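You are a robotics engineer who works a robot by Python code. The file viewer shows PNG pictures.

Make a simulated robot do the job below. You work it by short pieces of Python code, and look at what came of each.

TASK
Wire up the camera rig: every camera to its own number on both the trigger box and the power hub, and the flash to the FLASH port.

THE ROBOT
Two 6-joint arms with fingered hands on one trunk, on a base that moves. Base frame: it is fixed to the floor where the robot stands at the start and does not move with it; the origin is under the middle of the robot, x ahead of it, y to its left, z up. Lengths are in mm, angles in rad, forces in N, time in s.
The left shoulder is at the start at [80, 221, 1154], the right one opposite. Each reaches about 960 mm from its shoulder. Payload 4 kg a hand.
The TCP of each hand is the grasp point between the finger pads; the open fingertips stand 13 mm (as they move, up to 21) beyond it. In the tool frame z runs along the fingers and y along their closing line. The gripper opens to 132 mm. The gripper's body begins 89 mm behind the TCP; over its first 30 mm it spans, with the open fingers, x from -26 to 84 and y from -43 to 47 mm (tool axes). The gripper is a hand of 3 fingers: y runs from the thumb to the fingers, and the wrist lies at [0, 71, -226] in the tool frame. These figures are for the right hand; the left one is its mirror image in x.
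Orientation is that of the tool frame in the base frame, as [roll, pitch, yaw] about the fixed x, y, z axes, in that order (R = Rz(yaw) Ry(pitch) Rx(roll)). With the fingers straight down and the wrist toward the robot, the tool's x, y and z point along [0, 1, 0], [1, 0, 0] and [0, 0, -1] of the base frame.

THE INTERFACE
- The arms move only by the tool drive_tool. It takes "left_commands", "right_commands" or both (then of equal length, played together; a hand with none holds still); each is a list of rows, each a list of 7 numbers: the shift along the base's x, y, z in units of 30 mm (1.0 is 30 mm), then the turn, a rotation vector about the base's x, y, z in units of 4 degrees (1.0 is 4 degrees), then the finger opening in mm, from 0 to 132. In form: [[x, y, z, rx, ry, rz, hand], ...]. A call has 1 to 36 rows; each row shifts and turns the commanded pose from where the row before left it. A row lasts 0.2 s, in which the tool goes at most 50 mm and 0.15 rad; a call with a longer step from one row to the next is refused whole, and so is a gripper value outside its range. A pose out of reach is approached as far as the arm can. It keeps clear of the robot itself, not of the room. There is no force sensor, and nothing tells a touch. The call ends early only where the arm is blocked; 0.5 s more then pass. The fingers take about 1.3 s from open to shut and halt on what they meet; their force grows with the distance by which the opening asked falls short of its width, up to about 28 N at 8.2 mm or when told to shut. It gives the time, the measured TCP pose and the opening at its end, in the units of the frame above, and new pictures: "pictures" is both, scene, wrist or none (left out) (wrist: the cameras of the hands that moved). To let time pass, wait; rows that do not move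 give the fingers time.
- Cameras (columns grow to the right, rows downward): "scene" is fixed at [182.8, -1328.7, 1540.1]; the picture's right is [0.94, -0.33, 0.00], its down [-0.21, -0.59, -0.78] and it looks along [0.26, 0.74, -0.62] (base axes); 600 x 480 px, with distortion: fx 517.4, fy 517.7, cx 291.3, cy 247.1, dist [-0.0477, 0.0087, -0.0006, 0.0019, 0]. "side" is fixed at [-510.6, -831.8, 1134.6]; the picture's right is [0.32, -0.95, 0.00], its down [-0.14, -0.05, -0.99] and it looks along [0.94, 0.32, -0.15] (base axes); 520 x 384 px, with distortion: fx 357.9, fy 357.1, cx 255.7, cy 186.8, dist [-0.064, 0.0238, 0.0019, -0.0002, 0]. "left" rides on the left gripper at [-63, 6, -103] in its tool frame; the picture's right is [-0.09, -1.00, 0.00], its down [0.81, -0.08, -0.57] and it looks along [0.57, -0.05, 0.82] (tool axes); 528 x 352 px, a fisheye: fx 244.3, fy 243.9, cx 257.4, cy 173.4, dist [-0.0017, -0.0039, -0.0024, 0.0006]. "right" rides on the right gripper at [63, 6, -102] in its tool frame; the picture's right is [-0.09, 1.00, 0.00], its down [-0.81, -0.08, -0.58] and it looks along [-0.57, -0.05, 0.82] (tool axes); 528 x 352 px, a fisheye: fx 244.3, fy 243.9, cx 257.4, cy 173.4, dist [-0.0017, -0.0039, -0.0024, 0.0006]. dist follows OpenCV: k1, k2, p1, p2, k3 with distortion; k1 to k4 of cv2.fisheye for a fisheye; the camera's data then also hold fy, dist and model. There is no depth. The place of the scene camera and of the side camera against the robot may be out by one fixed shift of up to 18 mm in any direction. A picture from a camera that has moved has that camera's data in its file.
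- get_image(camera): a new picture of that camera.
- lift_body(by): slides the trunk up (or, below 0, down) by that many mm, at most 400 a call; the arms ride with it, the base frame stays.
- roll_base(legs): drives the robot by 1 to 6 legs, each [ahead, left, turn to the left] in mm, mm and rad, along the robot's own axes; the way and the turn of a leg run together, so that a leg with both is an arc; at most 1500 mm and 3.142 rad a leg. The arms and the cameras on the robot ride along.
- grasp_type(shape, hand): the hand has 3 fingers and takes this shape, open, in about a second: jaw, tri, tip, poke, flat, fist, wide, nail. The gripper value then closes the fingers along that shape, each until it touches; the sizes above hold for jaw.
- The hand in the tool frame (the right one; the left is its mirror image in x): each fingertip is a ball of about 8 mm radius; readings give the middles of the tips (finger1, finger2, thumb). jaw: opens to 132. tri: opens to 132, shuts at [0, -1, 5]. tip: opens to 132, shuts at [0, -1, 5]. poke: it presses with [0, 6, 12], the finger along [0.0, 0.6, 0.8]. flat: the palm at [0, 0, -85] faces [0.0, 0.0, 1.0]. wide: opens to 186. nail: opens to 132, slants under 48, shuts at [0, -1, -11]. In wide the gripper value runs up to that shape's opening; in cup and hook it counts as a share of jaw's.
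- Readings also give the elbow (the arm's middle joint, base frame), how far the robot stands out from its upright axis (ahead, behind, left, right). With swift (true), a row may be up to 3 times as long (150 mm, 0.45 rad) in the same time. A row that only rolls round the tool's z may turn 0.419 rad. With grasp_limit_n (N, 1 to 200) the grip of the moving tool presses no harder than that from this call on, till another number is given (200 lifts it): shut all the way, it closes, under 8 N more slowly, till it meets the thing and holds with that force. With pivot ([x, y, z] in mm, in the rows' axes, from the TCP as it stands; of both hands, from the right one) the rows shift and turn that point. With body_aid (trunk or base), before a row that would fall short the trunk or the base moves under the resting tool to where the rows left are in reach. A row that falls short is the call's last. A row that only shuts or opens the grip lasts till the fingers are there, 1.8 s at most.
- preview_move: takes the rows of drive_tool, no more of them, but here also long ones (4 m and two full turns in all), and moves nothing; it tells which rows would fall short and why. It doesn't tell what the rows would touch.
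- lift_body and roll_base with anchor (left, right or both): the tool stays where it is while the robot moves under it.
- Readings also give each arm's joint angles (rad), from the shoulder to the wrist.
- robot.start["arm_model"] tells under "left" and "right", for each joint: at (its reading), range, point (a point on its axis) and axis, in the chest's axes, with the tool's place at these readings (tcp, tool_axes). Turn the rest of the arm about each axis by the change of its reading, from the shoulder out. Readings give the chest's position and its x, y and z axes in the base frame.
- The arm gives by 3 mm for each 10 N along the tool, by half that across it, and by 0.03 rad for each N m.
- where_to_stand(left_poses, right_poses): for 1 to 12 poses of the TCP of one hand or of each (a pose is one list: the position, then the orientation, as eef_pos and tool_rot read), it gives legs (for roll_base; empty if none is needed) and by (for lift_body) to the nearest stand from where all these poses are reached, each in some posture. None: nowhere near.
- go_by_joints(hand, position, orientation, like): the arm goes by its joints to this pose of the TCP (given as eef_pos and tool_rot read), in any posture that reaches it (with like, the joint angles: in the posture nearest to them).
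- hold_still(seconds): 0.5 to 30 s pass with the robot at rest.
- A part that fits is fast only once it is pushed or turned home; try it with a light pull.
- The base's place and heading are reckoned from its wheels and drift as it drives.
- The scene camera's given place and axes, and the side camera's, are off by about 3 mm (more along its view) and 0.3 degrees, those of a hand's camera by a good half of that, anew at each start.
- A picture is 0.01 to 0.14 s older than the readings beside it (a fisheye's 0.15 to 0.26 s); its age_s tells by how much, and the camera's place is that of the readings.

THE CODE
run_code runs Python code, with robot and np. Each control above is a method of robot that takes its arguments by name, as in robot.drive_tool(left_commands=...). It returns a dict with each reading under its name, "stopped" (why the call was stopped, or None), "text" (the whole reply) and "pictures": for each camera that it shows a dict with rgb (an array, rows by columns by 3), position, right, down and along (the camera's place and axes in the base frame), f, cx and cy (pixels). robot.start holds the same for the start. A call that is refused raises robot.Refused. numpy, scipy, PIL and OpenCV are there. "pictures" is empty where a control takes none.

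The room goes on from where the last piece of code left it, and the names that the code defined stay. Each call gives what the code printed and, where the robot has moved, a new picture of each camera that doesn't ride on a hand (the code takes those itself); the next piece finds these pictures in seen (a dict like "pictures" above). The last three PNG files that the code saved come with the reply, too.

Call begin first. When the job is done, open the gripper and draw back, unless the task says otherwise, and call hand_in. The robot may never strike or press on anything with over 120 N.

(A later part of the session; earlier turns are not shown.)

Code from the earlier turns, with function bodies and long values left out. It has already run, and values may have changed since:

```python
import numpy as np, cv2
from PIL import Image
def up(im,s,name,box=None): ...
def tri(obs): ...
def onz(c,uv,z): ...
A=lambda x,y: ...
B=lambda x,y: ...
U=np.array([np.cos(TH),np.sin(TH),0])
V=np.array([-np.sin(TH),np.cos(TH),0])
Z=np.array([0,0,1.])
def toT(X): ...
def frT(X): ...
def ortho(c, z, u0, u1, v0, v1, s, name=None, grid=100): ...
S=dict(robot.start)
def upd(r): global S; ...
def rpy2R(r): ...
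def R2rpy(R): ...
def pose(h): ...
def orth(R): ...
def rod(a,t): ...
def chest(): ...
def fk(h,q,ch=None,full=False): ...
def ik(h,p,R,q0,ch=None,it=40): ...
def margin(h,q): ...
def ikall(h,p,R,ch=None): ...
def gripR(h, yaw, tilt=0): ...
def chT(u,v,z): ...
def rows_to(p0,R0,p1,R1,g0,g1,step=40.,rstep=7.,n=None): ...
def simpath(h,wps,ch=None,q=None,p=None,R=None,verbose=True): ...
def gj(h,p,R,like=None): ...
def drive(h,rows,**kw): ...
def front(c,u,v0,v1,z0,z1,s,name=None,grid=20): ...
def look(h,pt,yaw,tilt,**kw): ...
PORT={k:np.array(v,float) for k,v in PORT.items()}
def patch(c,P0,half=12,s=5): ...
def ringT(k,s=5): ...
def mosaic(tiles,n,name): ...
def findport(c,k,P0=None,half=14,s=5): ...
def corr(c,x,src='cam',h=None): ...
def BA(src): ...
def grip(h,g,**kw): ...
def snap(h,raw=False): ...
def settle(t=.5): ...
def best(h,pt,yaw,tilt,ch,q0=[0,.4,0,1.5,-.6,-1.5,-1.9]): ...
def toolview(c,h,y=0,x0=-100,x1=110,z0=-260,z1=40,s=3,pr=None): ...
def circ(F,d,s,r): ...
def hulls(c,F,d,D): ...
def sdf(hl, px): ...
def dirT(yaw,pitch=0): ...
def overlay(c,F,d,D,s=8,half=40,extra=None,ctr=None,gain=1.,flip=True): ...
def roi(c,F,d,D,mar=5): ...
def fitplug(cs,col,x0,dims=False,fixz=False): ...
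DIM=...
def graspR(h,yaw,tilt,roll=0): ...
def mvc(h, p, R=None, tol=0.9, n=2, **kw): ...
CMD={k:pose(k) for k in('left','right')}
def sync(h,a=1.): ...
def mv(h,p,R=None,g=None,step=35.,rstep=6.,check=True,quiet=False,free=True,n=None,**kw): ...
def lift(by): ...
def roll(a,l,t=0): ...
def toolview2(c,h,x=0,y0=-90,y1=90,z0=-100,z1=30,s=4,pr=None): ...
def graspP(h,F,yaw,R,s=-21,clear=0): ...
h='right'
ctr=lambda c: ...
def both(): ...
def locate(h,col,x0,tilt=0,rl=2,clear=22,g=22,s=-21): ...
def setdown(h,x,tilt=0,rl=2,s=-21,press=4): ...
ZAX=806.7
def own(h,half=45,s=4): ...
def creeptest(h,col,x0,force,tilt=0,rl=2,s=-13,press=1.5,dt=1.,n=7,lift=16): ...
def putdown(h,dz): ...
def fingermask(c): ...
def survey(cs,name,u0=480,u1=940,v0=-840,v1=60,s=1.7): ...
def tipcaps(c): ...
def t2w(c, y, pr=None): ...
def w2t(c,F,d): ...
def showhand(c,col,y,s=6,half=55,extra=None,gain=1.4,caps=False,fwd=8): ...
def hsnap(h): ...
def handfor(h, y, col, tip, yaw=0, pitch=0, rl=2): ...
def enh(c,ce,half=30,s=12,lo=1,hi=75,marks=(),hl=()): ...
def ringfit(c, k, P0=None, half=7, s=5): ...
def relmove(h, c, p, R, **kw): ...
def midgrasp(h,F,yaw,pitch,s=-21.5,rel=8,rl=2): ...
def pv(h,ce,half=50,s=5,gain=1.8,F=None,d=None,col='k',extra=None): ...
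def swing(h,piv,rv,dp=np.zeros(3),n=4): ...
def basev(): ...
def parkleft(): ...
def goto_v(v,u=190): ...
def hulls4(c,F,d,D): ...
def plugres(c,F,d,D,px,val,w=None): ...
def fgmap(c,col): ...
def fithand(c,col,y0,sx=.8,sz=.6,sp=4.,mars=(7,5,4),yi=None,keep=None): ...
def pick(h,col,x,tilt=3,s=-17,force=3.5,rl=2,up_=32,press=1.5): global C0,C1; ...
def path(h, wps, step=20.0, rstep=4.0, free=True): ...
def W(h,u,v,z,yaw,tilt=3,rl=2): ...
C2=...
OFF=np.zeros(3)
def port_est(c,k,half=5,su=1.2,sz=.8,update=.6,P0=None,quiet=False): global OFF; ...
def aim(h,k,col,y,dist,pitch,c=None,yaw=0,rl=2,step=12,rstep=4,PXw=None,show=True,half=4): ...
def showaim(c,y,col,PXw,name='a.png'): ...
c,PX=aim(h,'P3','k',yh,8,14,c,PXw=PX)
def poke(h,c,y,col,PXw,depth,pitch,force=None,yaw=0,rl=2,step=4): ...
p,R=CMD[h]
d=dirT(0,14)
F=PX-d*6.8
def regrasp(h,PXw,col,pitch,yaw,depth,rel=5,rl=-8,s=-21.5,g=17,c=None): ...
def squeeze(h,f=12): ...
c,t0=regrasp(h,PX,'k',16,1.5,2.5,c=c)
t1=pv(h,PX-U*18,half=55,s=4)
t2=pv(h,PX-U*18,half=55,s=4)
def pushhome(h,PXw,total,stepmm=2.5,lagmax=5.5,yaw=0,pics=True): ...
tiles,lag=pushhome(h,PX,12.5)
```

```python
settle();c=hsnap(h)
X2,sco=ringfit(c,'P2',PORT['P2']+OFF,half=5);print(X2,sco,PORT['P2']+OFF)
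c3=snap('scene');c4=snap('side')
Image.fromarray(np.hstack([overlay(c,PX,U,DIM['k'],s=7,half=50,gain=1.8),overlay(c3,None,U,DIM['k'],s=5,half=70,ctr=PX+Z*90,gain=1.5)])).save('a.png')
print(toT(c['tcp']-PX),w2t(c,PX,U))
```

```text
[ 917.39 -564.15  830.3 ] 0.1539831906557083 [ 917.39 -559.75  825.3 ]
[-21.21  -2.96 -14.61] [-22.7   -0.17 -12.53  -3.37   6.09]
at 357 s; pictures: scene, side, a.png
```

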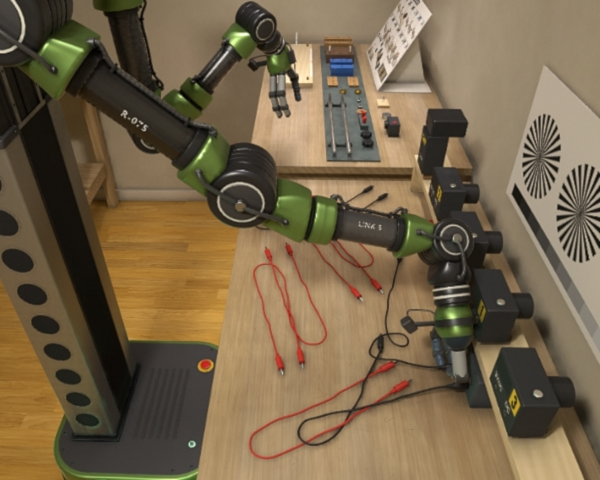

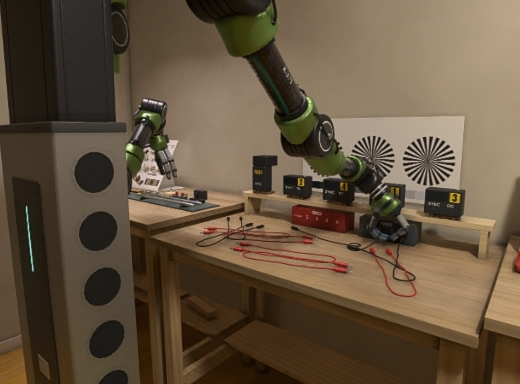

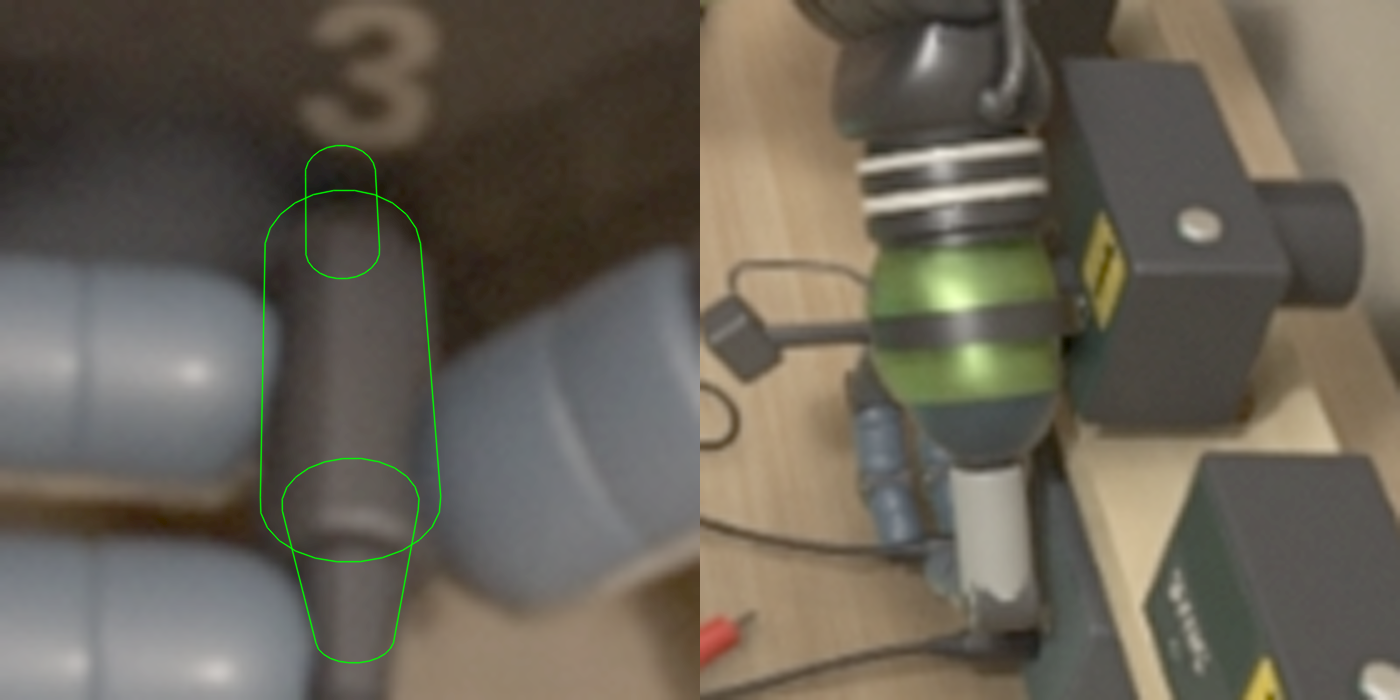

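```python
p,R=CMD[h];mv(h,p-U*4+Z*2,R,step=2,free=False,quiet=True);grip(h,18,grasp_limit_n=200)
c=hsnap(h)
c,t0=regrasp(h,PX,'k',3,1.,7.5,rel=10,rl=-4,s=-23,g=18,c=c)
Image.fromarray(np.hstack([overlay(c,PX,U,DIM['k'],s=6,half=50,gain=1.8),overlay(c,None,U,DIM['k'],s=6,half=50,gain=1.8,ctr=PX-U*10)])).save('a.png')
```

```text
plug in tool [-23.15  -1.91  -9.68  -0.47   9.79]
at 362 s; pictures: scene, side, a.png
```

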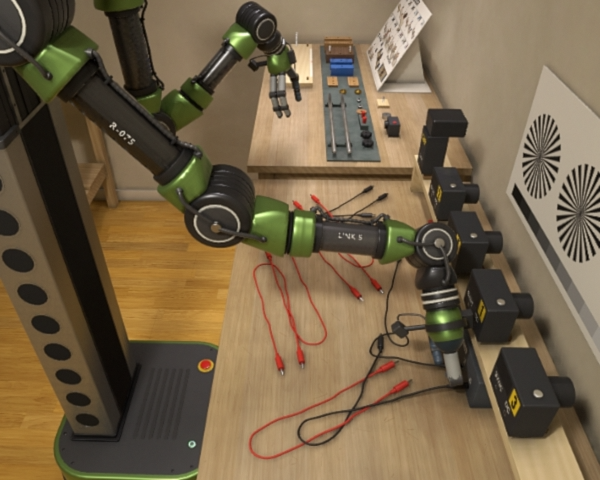

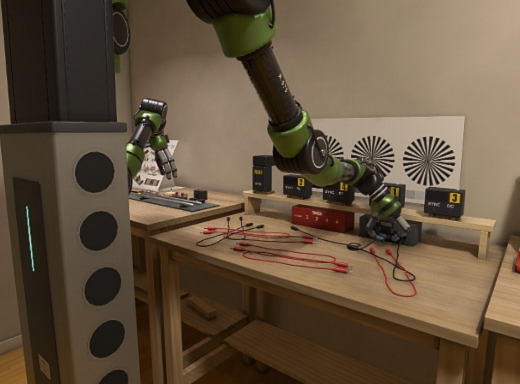

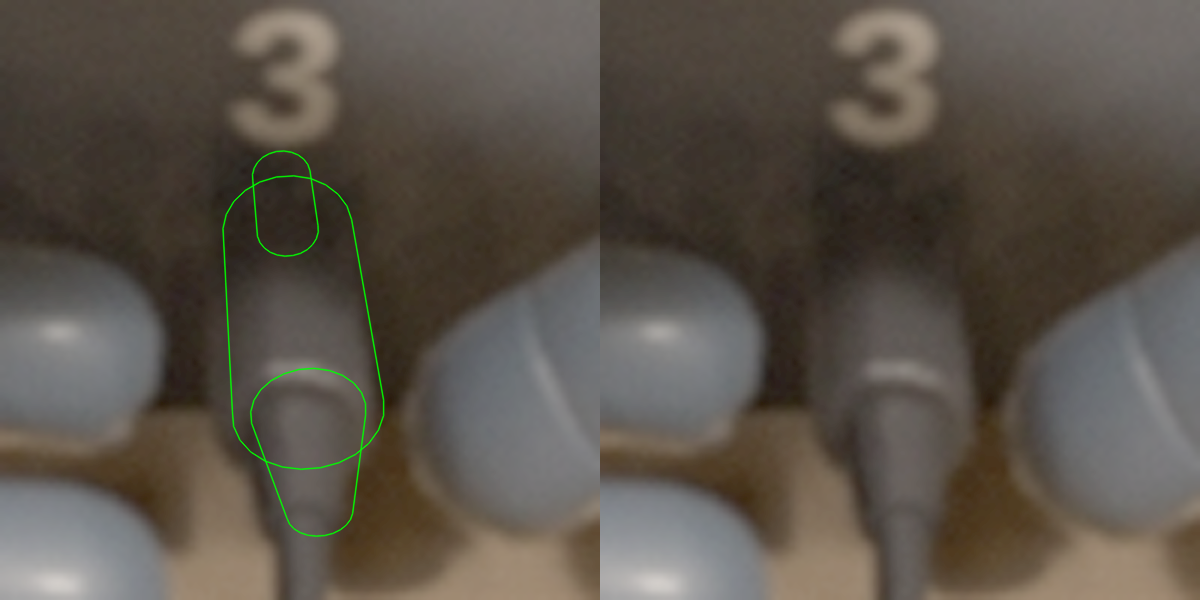

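```python
squeeze(h,12);swing(h,PX,V*3,U*0,n=1)
tiles,lag=pushhome(h,PX,10,stepmm=2,lagmax=5.5)
c=hsnap(h);tiles.append(overlay(c,PX,U,DIM['k'],s=3,half=50,gain=1.8))
mosaic(tiles,6,'a.png')
```

```text
swing err [ 0.06 -1.02  0.07] 5.0
  push 2.0 tcp-port -23.1 lag 1.4 gap 5.0
  push 4.0 tcp-port -22.0 lag 2.2 gap 4.9
  push 6.0 tcp-port -22.8 lag 5.0 gap 4.8
  push 8.0 tcp-port -20.3 lag 4.5 gap 4.8
  push 10.0 tcp-port -18.6 lag 4.8 gap 4.4
at 368 s; pictures: scene, side, a.png
```

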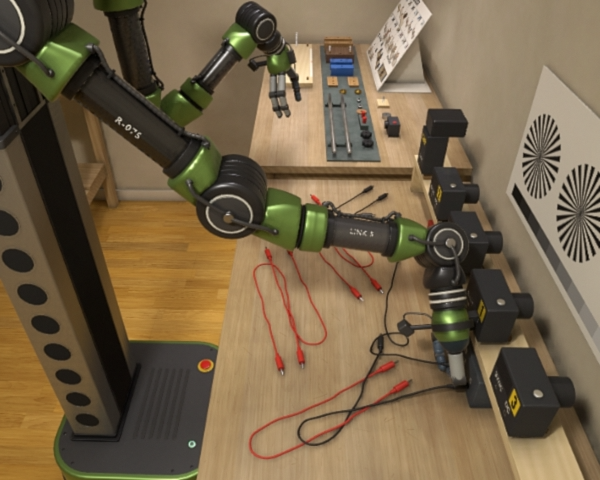

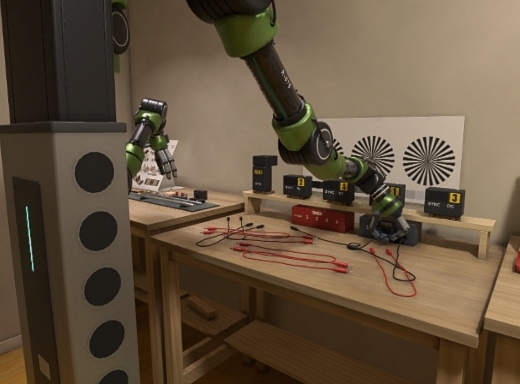

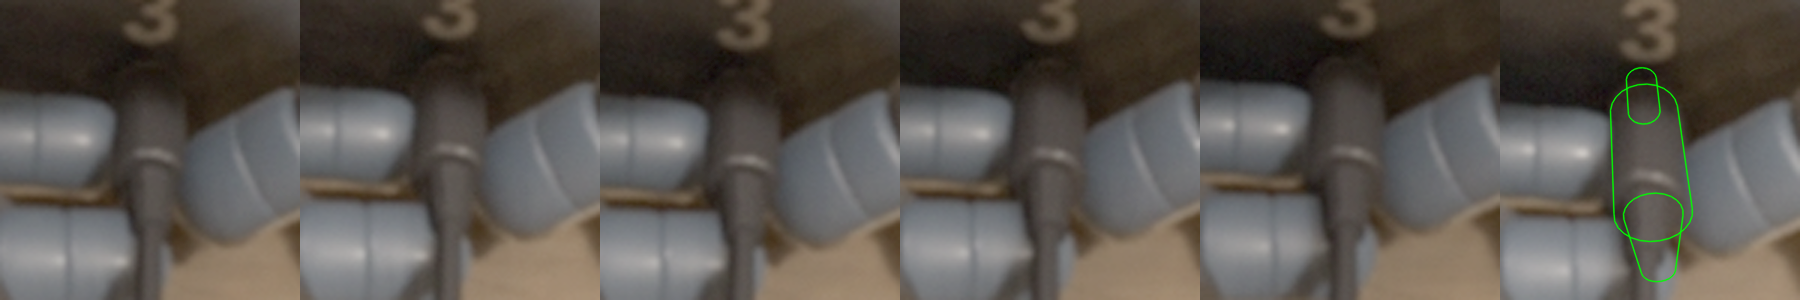

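```python
def release(h,back=4,g=18,away=(25,40)):
    p,R=CMD[h];mv(h,p-U*back,R,step=4,free=False,quiet=True);grip(h,g,grasp_limit_n=200)
    p,R=CMD[h];path(h,[(p-U*4+Z*10,R),(p-U*away[0]+Z*away[1],R)],step=10)
release(h)
mv(h,frT([850,-590,850]),graspR(h,-25,15,0),g=100,quiet=True);settle()
c=hsnap(h)
for k in('P1','P2'): port_est(c,k)
def seated(c,ks,s=6,half=30,gain=1.6):
    return [overlay(c,frT(PORT[k]+OFF),U,DIM['r' if k[0] in'TSF' else 'k'],s=s,half=half,gain=gain) for k in ks]
Image.fromarray(np.hstack(seated(c,['P3','P4'],s=7,half=35)+[overlay(c,None,U,DIM['k'],s=5,half=49,ctr=frT(PORT['P3']+[-15,-20,0]),gain=1.6)])).save('a.png')
```

```text
path end [ 873.7  -600.38  851.6 ] gap 18.9 t 372.2
port P1 [ 914.54 -517.64  823.59] score 0.36 shift [-2.97  1.77 -1.71]
port P2 [ 917.68 -560.17  825.48] score 0.83 shift [ 0.3  -0.42  0.18]
at 374 s; pictures: scene, side, a.png
```

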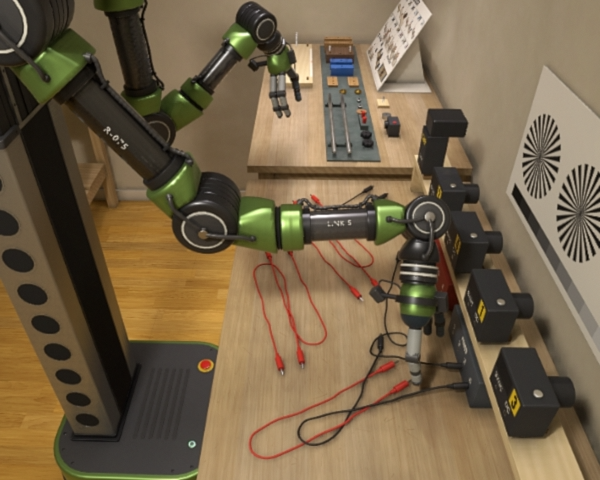

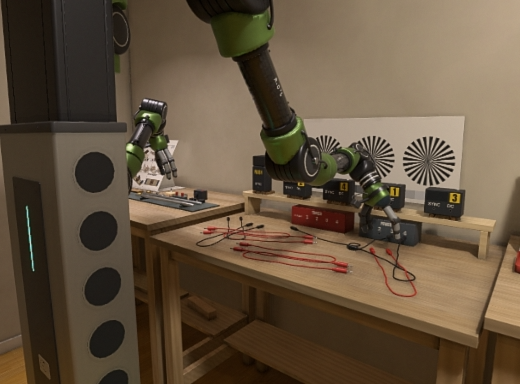

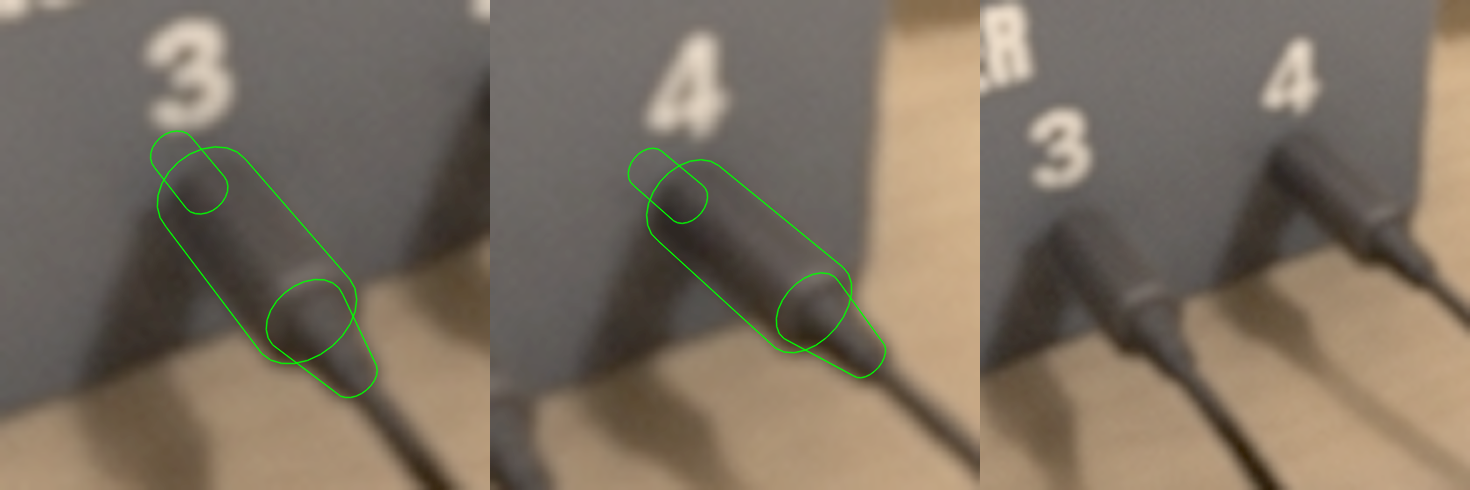

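```python
mv(h,frT([790,-400,900]),graspR(h,10,5,2),quiet=True)
goto_v(-130)
x,t0=locate(h,'k',[818,-168,0],s=-20)
c=snap(h)
Image.fromarray(np.hstack([cv2.resize(t0,(528,528)),cv2.resize(c['rgb'][::-1,::-1],(792,528))])).save('a.png')
```

```text
base None [ 192.45 -133.42] -0.3129595222750469
plug [ 812.67 -169.68  806.73   -5.2     0.04] 0.33
at 380 s; pictures: scene, side, a.png
```

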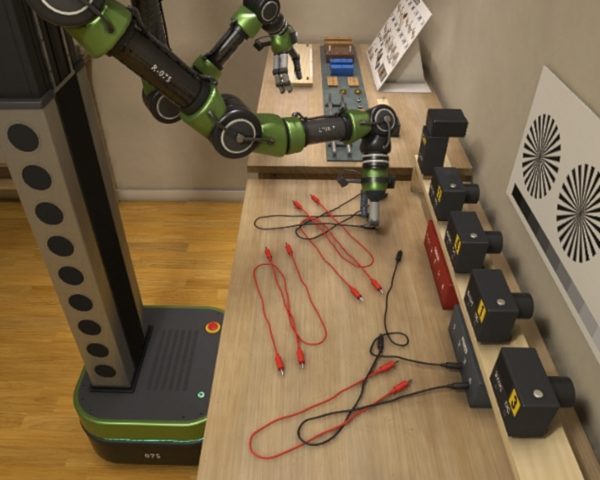

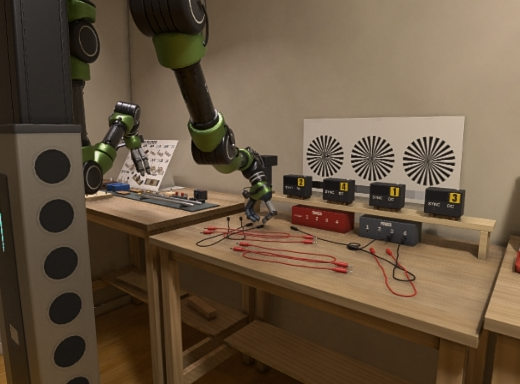

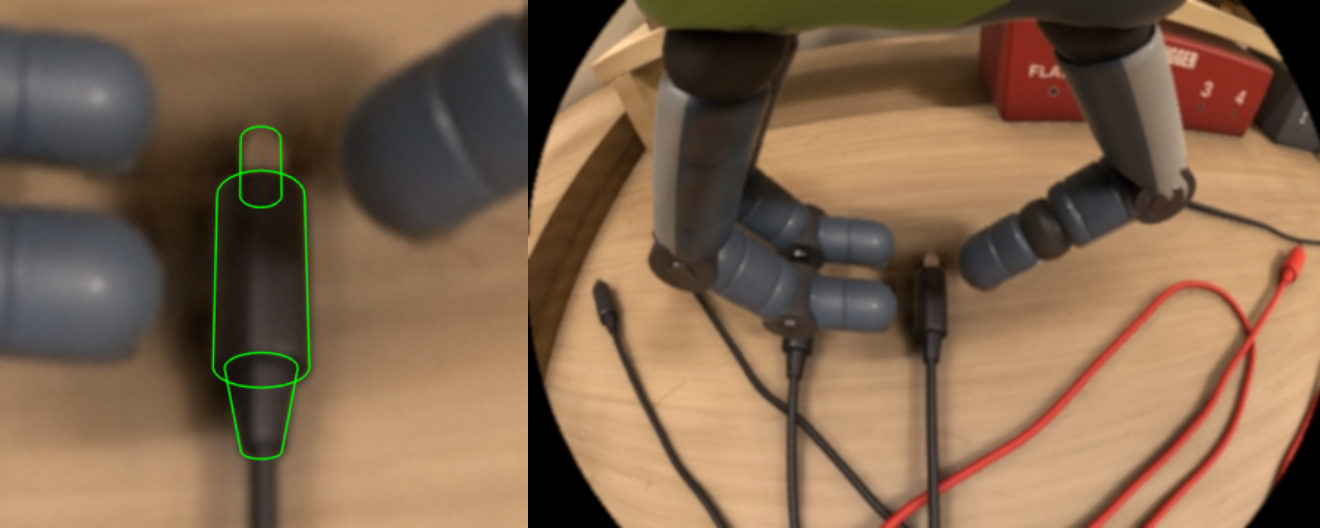

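```python
def carry(h,col,y0,wps,step=22):
    global C2
    path(h,wps,step=step);settle();C2=hsnap(h)
    if S[h+'_finger_gap']<3: raise Exception('plug lost')
    y,e=fithand(C2,col,y0,sz=.8,sp=4);print('after carry',y,'%.2f'%e)
    return y
yh=pick(h,'k',x,tilt=0,s=-13.3,force=4.5)
yh2=carry(h,'k',yh,[W(h,800,-250,870,-15,0),W(h,810,-440,875,-15,0),W(h,825,-555,860,-3,0)])
for k in('P2','P1'): port_est(C2,k,half=9,su=3,update=.8)
Image.fromarray(np.hstack([showhand(C1,'k',yh,s=4),showhand(C2,'k',yh2,s=4),cv2.resize(C2['rgb'][::-1,::-1],(660,440))])).save('a.png')
```

```text
right at [ 801.39 -168.4   799.  ] err [ 1.87 -0.98  2.62] [-0.19 -0.04  0.1 ] gap 22.9 t 382.2
[[12.6, 18.5, -11.1], [-12.8, 18.7, -11.0], [0.2, -20.0, -12.8]]
before closing [-12.6    0.52  -7.73   0.25   0.11] 0.47
in hand [-12.15   0.24  -8.59   0.06  -1.4 ] 0.23 9.0 [[11.9, 11.9, -10.3], [-12.1, 11.4, -10.7], [0.3, -12.6, -12.8]]
path end [ 825.49 -557.08  859.4 ] gap 7.5 t 390.9
after carry [-12.1   -0.01  -8.73  -1.44  -3.11] 0.21
port P2 [ 919.66 -562.96  825.47] score 0.86 shift [ 2.1  -2.96  0.17]
port P1 [ 919.99 -522.33  825.35] score 0.82 shift [ 0.63 -0.29  0.05]
at 391 s; pictures: scene, side, a.png
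```

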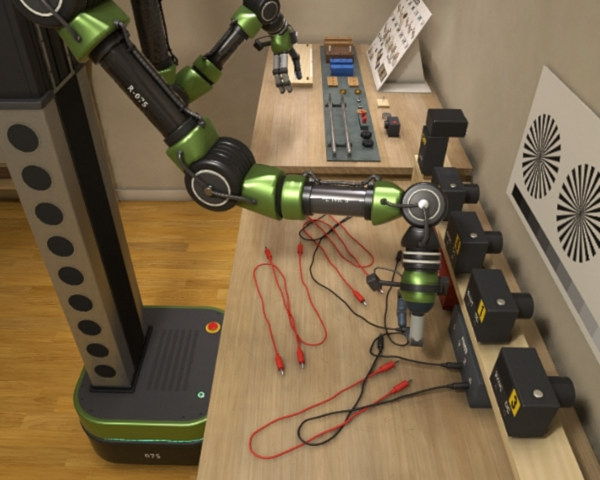

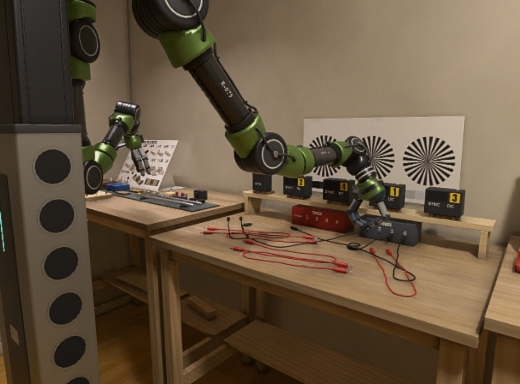

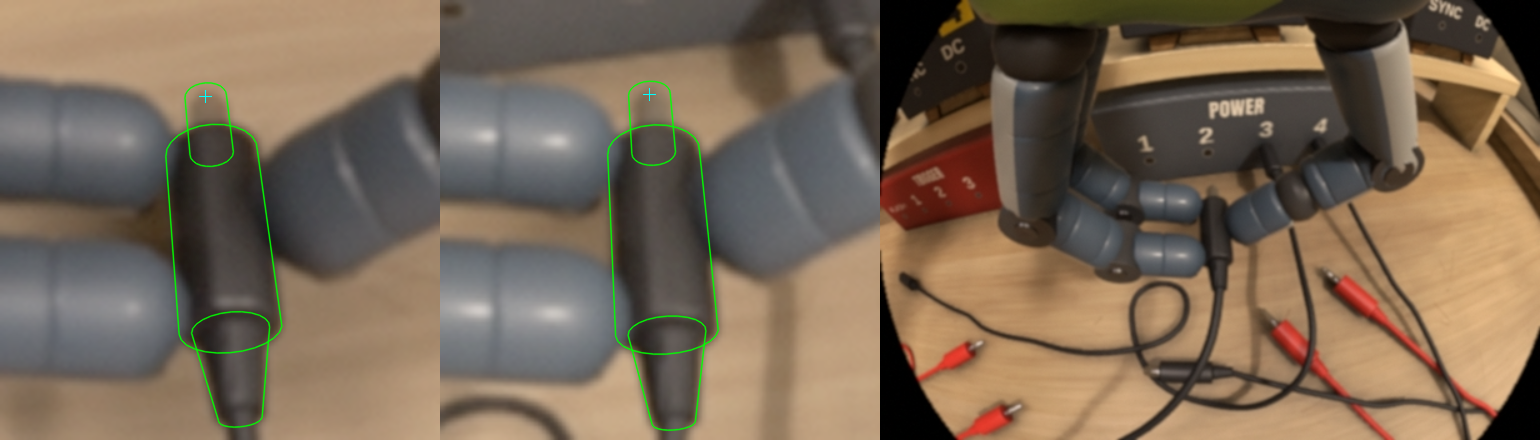

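```python
def stage1(h,k,col,y,pitch=13,depth=5,force=8,yaw=0,rl=0):
    c,PX=aim(h,k,col,y,20,pitch,yaw=yaw,rl=rl)
    c,PX=aim(h,k,col,y,8,pitch,c,PXw=PX,yaw=yaw,rl=rl)
    F,d=t2w(c,y);t0=enh(c,F+d*6,s=6,half=30,marks=[PX,F+d*DIM[col]['Lp']])
    if S[h+'_finger_gap']<3: raise Exception('plug lost')
    c=poke(h,c,y,col,PX,depth,pitch,force=force,yaw=yaw,rl=rl)
    t1=showhand(c,col,y,s=4,half=45,gain=1.7,extra=[PX],fwd=8)
    return c,PX,[t0,t1]
def letgo(h,PX,col,pitch=18,depth=2.5,yaw=0,g=18):
    p,R=CMD[h];mv(h,p-U*1,R,free=False,quiet=True);grip(h,g,grasp_limit_n=200);settle()
    c=hsnap(h);d=dirT(yaw,pitch);F=PX-d*(DIM[col]['Lp']-depth)
    return c,overlay(c,F,d,DIM[col],s=4,half=45,gain=1.7,extra=[PX])
yh=np.array([-12.3,0.,-8.4,-1.2,-2.5])
c,PX,tiles=stage1(h,'P2','k',yh)
mosaic(tiles,2,'a.png')
```

```text
port P2 [ 918.7  -562.37  824.55] score 0.86 shift [-1.05  0.23 -0.75]
  tip to port: along 18.5, left -0.1, up -0.2 gap 7.6
port P2 [ 919.42 -562.67  825.49] score 0.80 shift [ 0.3  -0.21  0.19]
  tip to port: along 8.2, left 0.1, up 0.9 gap 7.6
right at [ 903.92 -562.53  813.7 ] err [0.24 0.09 0.29] [-0.   -0.01  0.11] gap 0.0 t 397.6
  model tip rel. port [4.15 0.14 0.52] [[12.1, 2.9, -10.6], [-11.4, 4.4, -10.8], [-0.6, -4.9, -13.3]]
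at 398 s; pictures: scene, side, a.png
```

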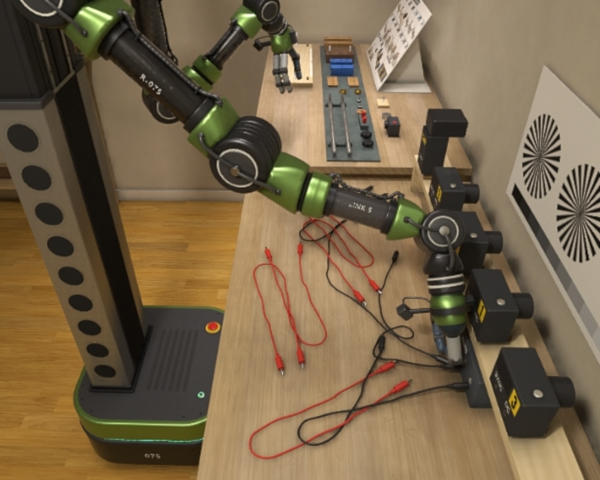

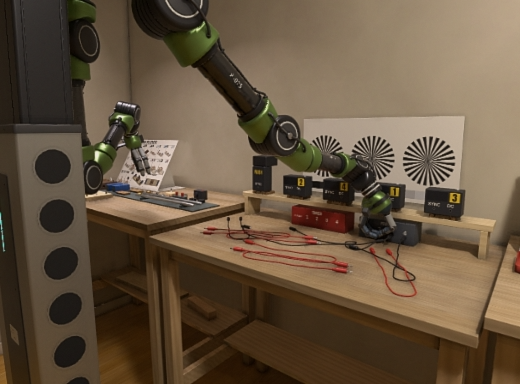

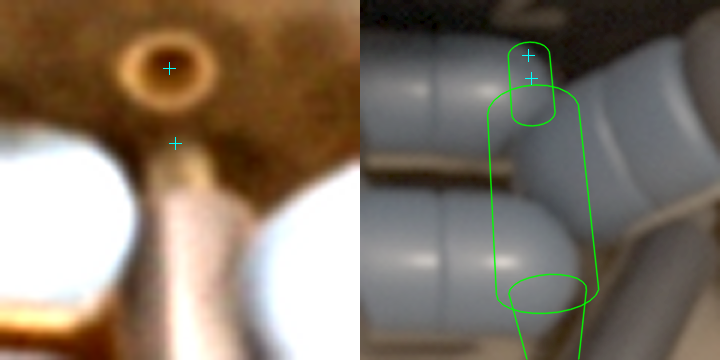

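```python
p,R=CMD[h];mv(h,p-U*12+Z*30,R,step=8,quiet=True);mv(h,frT([865,-560,860]),graspR(h,0,5,0),g=60,grasp_limit_n=200,quiet=True);settle()
c=hsnap(h);up(c['rgb'][::-1,::-1],3,'a.png',(110,60,440,352))
```

```text
at 403 s; pictures: scene, side, a.png
```

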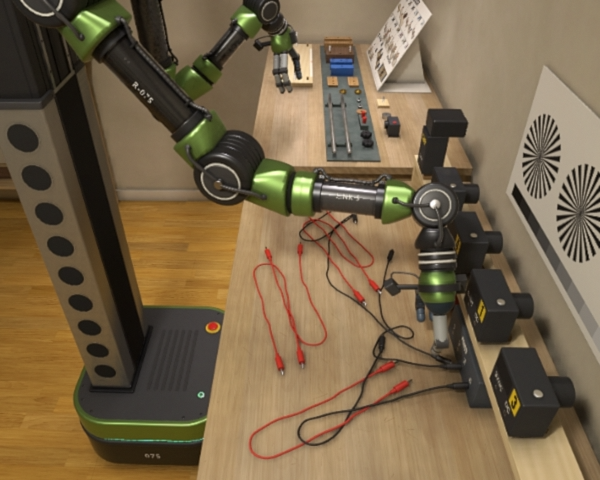

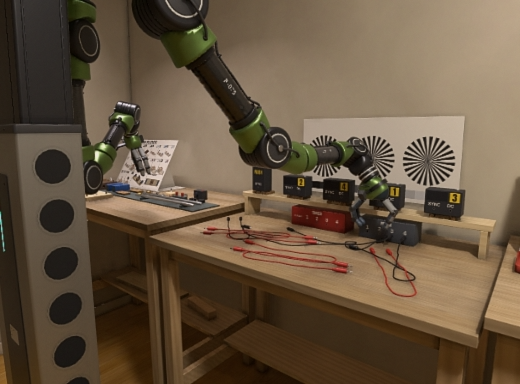

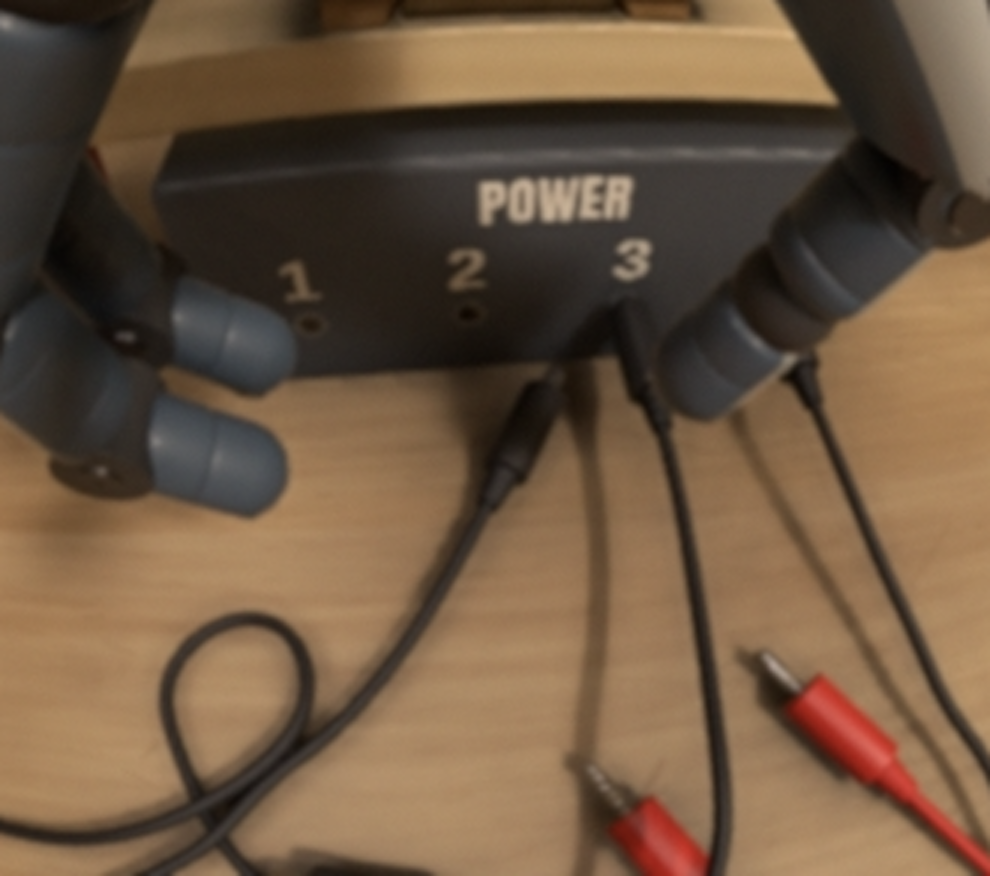

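```python
xx=onz(c,np.array([[527-(88+545/3),351-(0+385/3)],[527-(88+505/3),351-(470/3)]]),ZAX);print(toT(xx))
a,b=toT(xx);yw=np.degrees(np.arctan2(*(a-b)[[1,0]]))
x,(F,d,D),e=fitplug([c],'k',[a[0],a[1],ZAX,yw,0],fixz=True);print(x,e)
R=graspR(h,x[3],0,0)
mv(h,graspP(h,F,x[3],R,s=-52,clear=20),R,g=16,quiet=True);settle()
c=hsnap(h);t0=overlay(c,F,d,D,s=3,half=80,ctr=F-d*35)
mv(h,graspP(h,F,x[3],R,s=-52,clear=1),R,step=8,free=False)
grip(h,0,grasp_limit_n=6);t1=overlay(hsnap(h),F,d,D,s=3,half=80,ctr=F-d*35)
p,R=CMD[h];mv(h,p-d*45+V*10,R,step=8,free=False);t2=overlay(hsnap(h),None,d,D,s=3,half=80,ctr=F-d*80+V*10)
mosaic([t0,t1,t2],3,'a.png')
```

```text
[[ 986.09 -571.24  806.7 ]
 [ 946.41 -555.7   806.7 ]]
[ 978.74 -571.48  806.7   -18.84    0.27] 0.7329896621543982
Traceback (most recent call last):
  File "code75", line 6, in <module>
    mv(h,graspP(h,F,x[3],R,s=-52,clear=20),R,g=16,quiet=True);settle()
    ~~^^^^^^^^^^^^^^^^^^^^^^^^^^^^^^^^^^^^^^^^^^^^^^^^^^^^^^^
  File "code26", line 12, in mv
    if e>0.01: raise Exception('unreachable %s margin %.2f err %.3f q %s'%(h,w,e,q[JI]))
               ^^^^^^^^^^^^^^^^^^^^^^^^^^^^^^^^^^^^^^^^^^^^^^^^^^^^^^^^^^^^^^^^^^^^^^^^^
Exception: unreachable right margin 0.00 err 0.210 q [ 0.19  1.08  0.03 -0.67 -1.3  -1.19]
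at 403 s; pictures: none, as the robot has not moved
```

```python
_simpath=simpath
def simpath(h,wps,*a,**k):
    for p,R in wps:
        t=toT(p)-[OFF[0],0,0]
        if t[0]>912 and t[2]<1070: raise Exception('guard: too near the rig %s'%t)
        if t[2]<792: raise Exception('guard: too low %s'%t)
    return _simpath(h,wps,*a,**k)
def unflip(X,Y): return np.array([527-X,351-Y])
xx=onz(c,np.array([unflip(110+545/3,60+385/3),unflip(110+505/3,60+470/3)]),ZAX);print(toT(xx))
a,b=toT(xx);yw=np.degrees(np.arctan2(*(a-b)[[1,0]]))
x,(F,d,D),e=fitplug([c],'k',[a[0],a[1],ZAX,yw,0],fixz=True);print(x,e)
assert e<.55 and abs(x[0]-a[0])<8
R=graspR(h,x[3],0,0)
mv(h,graspP(h,F,x[3],R,s=-52,clear=20),R,g=16,quiet=True);settle()
c=hsnap(h);t0=overlay(c,F,d,D,s=3,half=80,ctr=F-d*35)
mv(h,graspP(h,F,x[3],R,s=-52,clear=1),R,step=8,free=False)
grip(h,0,grasp_limit_n=6);t1=overlay(hsnap(h),F,d,D,s=3,half=80,ctr=F-d*35)
p,R=CMD[h];mv(h,p-d*45+V*10,R,step=8,free=False);t2=overlay(hsnap(h),None,d,D,s=3,half=80,ctr=F-d*80+V*10)
mosaic([t0,t1,t2],3,'a.png')
```

```text
[[ 907.94 -581.46  806.7 ]
 [ 882.96 -568.01  806.7 ]]
[ 904.61 -579.53  806.71  -29.87    0.03] 0.2981785494195409
Traceback (most recent call last):
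  File "code76", line 15, in <module>
    mv(h,graspP(h,F,x[3],R,s=-52,clear=20),R,g=16,quiet=True);settle()
    ~~^^^^^^^^^^^^^^^^^^^^^^^^^^^^^^^^^^^^^^^^^^^^^^^^^^^^^^^
  File "code26", line 12, in mv
    if e>0.01: raise Exception('unreachable %s margin %.2f err %.3f q %s'%(h,w,e,q[JI]))
               ^^^^^^^^^^^^^^^^^^^^^^^^^^^^^^^^^^^^^^^^^^^^^^^^^^^^^^^^^^^^^^^^^^^^^^^^^
Exception: unreachable right margin 0.00 err 0.028 q [ 0.21  1.11  0.03 -0.67 -1.32 -0.99]
at 403 s; pictures: none, as the robot has not moved
```

```python
mv(h,frT([820,-420,890]),graspR(h,-5,5,0),quiet=True);goto_v(-290)
R=graspR(h,x[3],0,0)
mv(h,graspP(h,F,x[3],R,s=-52,clear=25),R,g=16,quiet=True);settle()
c=hsnap(h)
for k in('P2','P1'): port_est(c,k,half=8,su=3,update=.8)
x,(F,d,D),e=fitplug([c],'k',x,fixz=True);print(x,e)
t0=overlay(c,F,d,D,s=3,half=80,ctr=F-d*35)
assert e<.5
mv(h,graspP(h,F,x[3],R,s=-52,clear=1),R,step=8,free=False)
grip(h,0,grasp_limit_n=6);t1=overlay(hsnap(h),F,d,D,s=3,half=80,ctr=F-d*35)
p,R=CMD[h];mv(h,p-d*45+V*10,R,step=8,free=False);t2=overlay(hsnap(h),None,d,D,s=3,half=80,ctr=F-d*80+V*10)
mosaic([t0,t1,t2],3,'a.png')
```

```text
base None [ 187.36 -292.69] -0.3129595222750469
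port P2 [ 918.28 -561.36  825.22] score 0.84 shift [-1.02  1.23 -0.08]
port P1 [ 915.43 -513.3   825.06] score 0.18 shift [-3.18  7.98 -0.24]
[ 902.12 -571.49  806.69  -20.49   -0.08] 0.5045155818352991
Traceback (most recent call last):
  File "code77", line 9, in <module>
    assert e<.5
           ^^^^
AssertionError
at 411 s; pictures: scene, side
```

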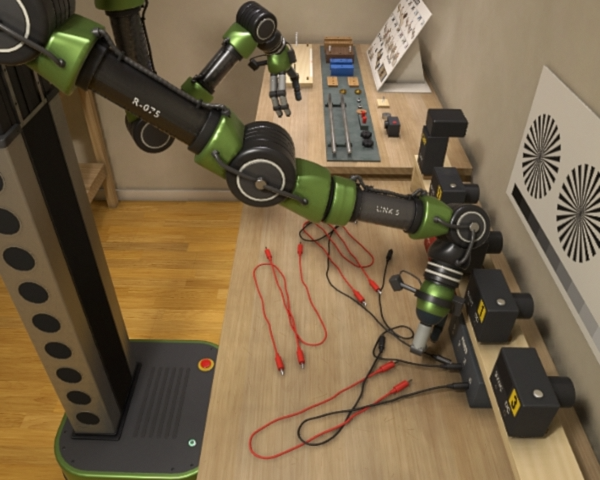

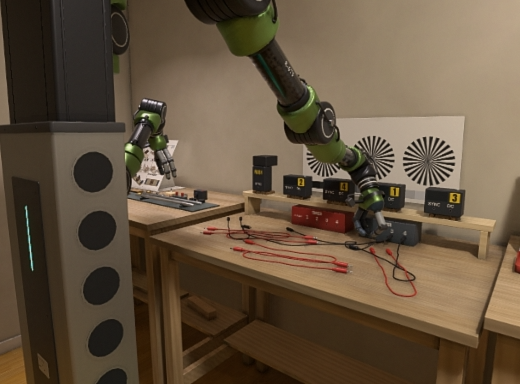

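```python
x=np.array([903.6,-578.3,ZAX,-29.9,0]);F=frT(x[:3]);d=dirT(x[3])
t0=overlay(c,F,d,D,s=3,half=80,ctr=F-d*35)
mv(h,graspP(h,F,x[3],R,s=-52,clear=1),R,step=8,free=False)
grip(h,0,grasp_limit_n=6);t1=overlay(hsnap(h),F,d,D,s=3,half=80,ctr=F-d*35)
p,R=CMD[h];mv(h,p-d*45+V*10,R,step=8,free=False);t2=overlay(hsnap(h),None,d,D,s=3,half=80,ctr=F-d*80+V*10)
mosaic([t0,t1,t2],3,'a.png')
```

```text
Traceback (most recent call last):
  File "code78", line 4, in <module>
    mv(h,graspP(h,F,x[3],R,s=-52,clear=1),R,step=8,free=False)
    ~~^^^^^^^^^^^^^^^^^^^^^^^^^^^^^^^^^^^^^^^^^^^^^^^^^^^^^^^^
  File "code26", line 12, in mv
    if e>0.01: raise Exception('unreachable %s margin %.2f err %.3f q %s'%(h,w,e,q[JI]))
               ^^^^^^^^^^^^^^^^^^^^^^^^^^^^^^^^^^^^^^^^^^^^^^^^^^^^^^^^^^^^^^^^^^^^^^^^^
Exception: unreachable right margin 0.18 err 0.249 q [-0.03  0.93  0.21 -0.57 -1.56 -0.89]
at 411 s; pictures: none, as the robot has not moved
```

```python
def trunk(zc):
    by=zc-S['chest position'][2]
    if by<0:
        for hh in('left','right'):
            p,R=CMD[hh];need=(880 if hh=='right' else 980)-by-p[2]
            if need>0: mv(hh,p+Z*need,R,quiet=True)
    lift(by);print('chest z',S['chest position'][2])
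trunk(1350)
mv(h,graspP(h,F,x[3],R,s=-52,clear=25),R,quiet=True);settle()
t0=overlay(hsnap(h),F,d,D,s=3,half=80,ctr=F-d*35)
mv(h,graspP(h,F,x[3],R,s=-52,clear=1),R,step=8,free=False)
grip(h,0,grasp_limit_n=6);t1=overlay(hsnap(h),F,d,D,s=3,half=80,ctr=F-d*35)
p,R=CMD[h];mv(h,p-d*45+V*10,R,step=8,free=False);t2=overlay(hsnap(h),None,d,D,s=3,half=80,ctr=F-d*80+V*10)
mosaic([t0,t1,t2],3,'a.png')
```

```text
Traceback (most recent call last):
  File "code79", line 9, in <module>
    trunk(1350)
    ~~~~~^^^^^^
  File "code79", line 7, in trunk
    if need>0: mv(hh,p+Z*need,R,quiet=True)
               ~~^^^^^^^^^^^^^^^^^^^^^^^^^^
  File "code26", line 12, in mv
    if e>0.01: raise Exception('unreachable %s margin %.2f err %.3f q %s'%(h,w,e,q[JI]))
               ^^^^^^^^^^^^^^^^^^^^^^^^^^^^^^^^^^^^^^^^^^^^^^^^^^^^^^^^^^^^^^^^^^^^^^^^^
Exception: unreachable right margin 0.00 err 0.020 q [-0.03  0.74  0.97 -0.65 -2.01 -1.22]
at 411 s; pictures: scene, side
```

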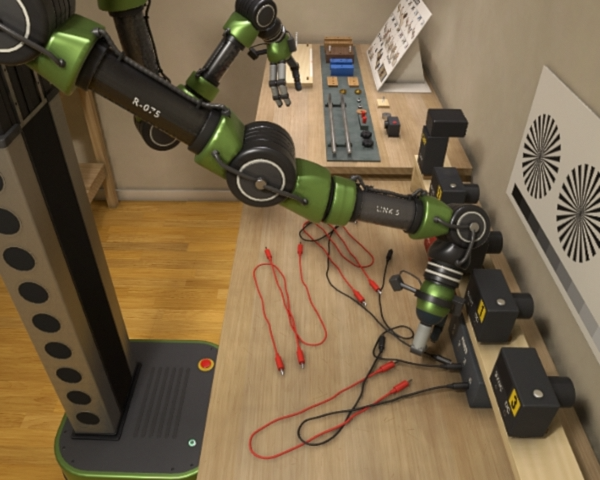

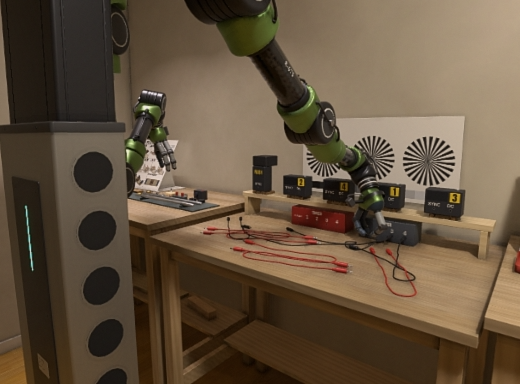

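```python
p,R=CMD[h];mv(h,p+Z*55,R,quiet=True);lift(-50);print(S['chest position'])
mv(h,graspP(h,F,x[3],R,s=-52,clear=25),R,quiet=True);settle()
t0=overlay(hsnap(h),F,d,D,s=3,half=80,ctr=F-d*35)
mv(h,graspP(h,F,x[3],R,s=-52,clear=1),R,step=8,free=False)
grip(h,0,grasp_limit_n=6);t1=overlay(hsnap(h),F,d,D,s=3,half=80,ctr=F-d*35)
p,R=CMD[h];mv(h,p-d*45+V*10,R,step=8,free=False);t2=overlay(hsnap(h),None,d,D,s=3,half=80,ctr=F-d*80+V*10)
mosaic([t0,t1,t2],3,'a.png')
```

```text
[78.1, -339.5, 1347.6]
right at [ 860.06 -553.27  799.8 ] err [ 1.18 -1.5   0.29] [-0.02  0.12 -0.21] gap 16.0 t 416.7
right at [ 821.52 -520.11  799.7 ] err [ 1.66 -0.77  0.19] [-0.08  0.02 -0.21] gap 0.0 t 419.9
at 420 s; pictures: scene, side, a.png
```

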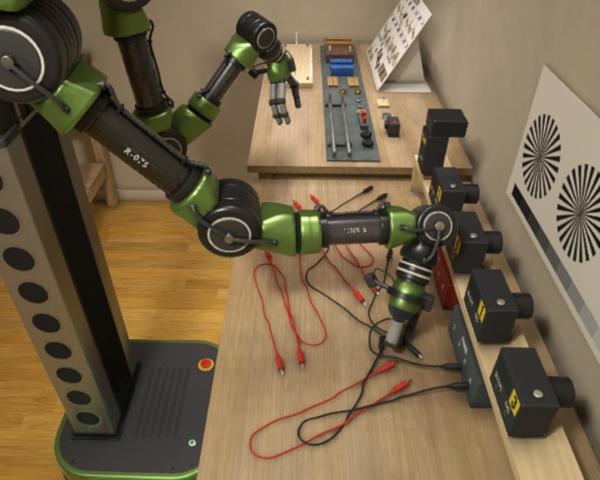

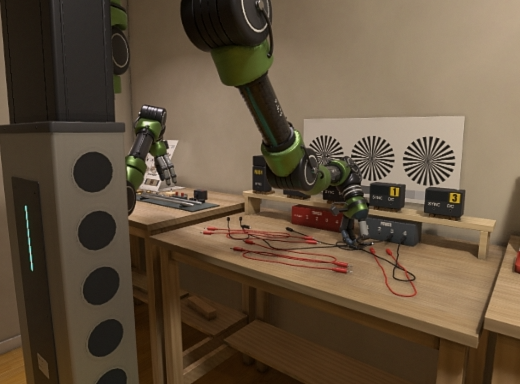

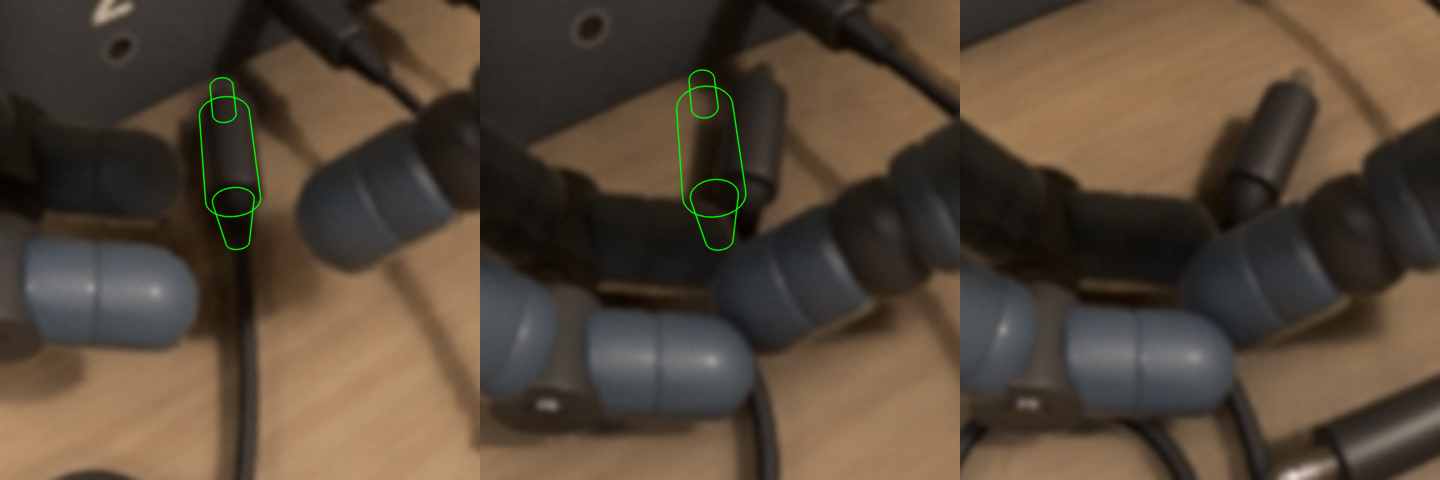

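```python
p,R=CMD[h];mv(h,p+U*6+Z*.5,graspR(h,15,0,0),step=5,rstep=5,free=False,quiet=True)
grip(h,22,grasp_limit_n=200);p,R=CMD[h];mv(h,p+Z*15,R,step=8,quiet=True)
mv(h,frT([835,-535,850]),graspR(h,-10,0,0),g=60,quiet=True);settle()
c=hsnap(h)
def top(c,u,v,half=60,s=4,name=None,z=None):
    return ortho(c,ZAX if z is None else z,u-half,u+half,v-half,v+half,s,name,grid=20)
top(c,840,-535,80,4,'a.png');
```

```text
at 429 s; pictures: scene, side, a.png
```

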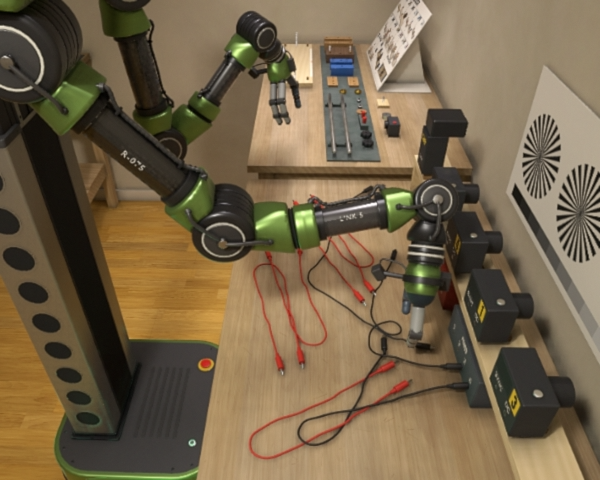

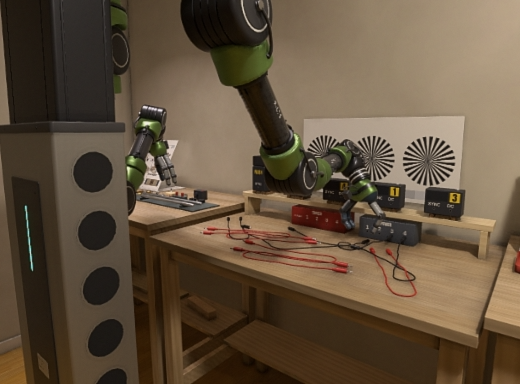

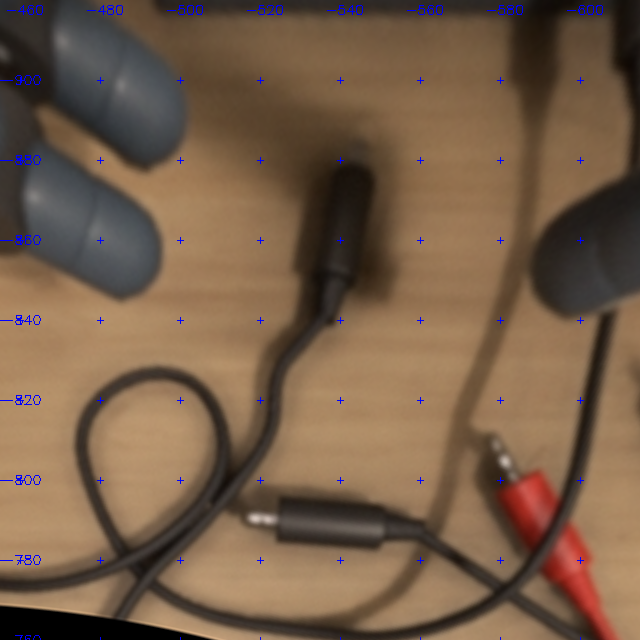

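```python
x,t0=locate(h,'k',[875,-543,-10],s=-20)
yh=pick(h,'k',x,tilt=0,s=-13.3,force=4,up_=24)
```

```text
plug [ 869.56 -544.86  806.68  -20.9     0.04] 0.50
right at [ 858.01 -539.3   798.9 ] err [ 0.5  -0.16  2.52] [-0.24 -0.09  0.16] gap 21.8 t 431.8
[[12.2, 18.3, -11.4], [-12.1, 18.0, -11.9], [-0.7, -19.0, -11.3]]
before closing [-17.29  -0.5   -7.65   0.84   0.4 ] 0.59
in hand [-16.98  -1.15  -9.18  -3.76  -1.96] 0.27 7.7 [[11.8, 10.3, -10.9], [-12.1, 12.1, -11.5], [0.0, -12.2, -13.7]]
at 435 s; pictures: scene, side, a.png
```

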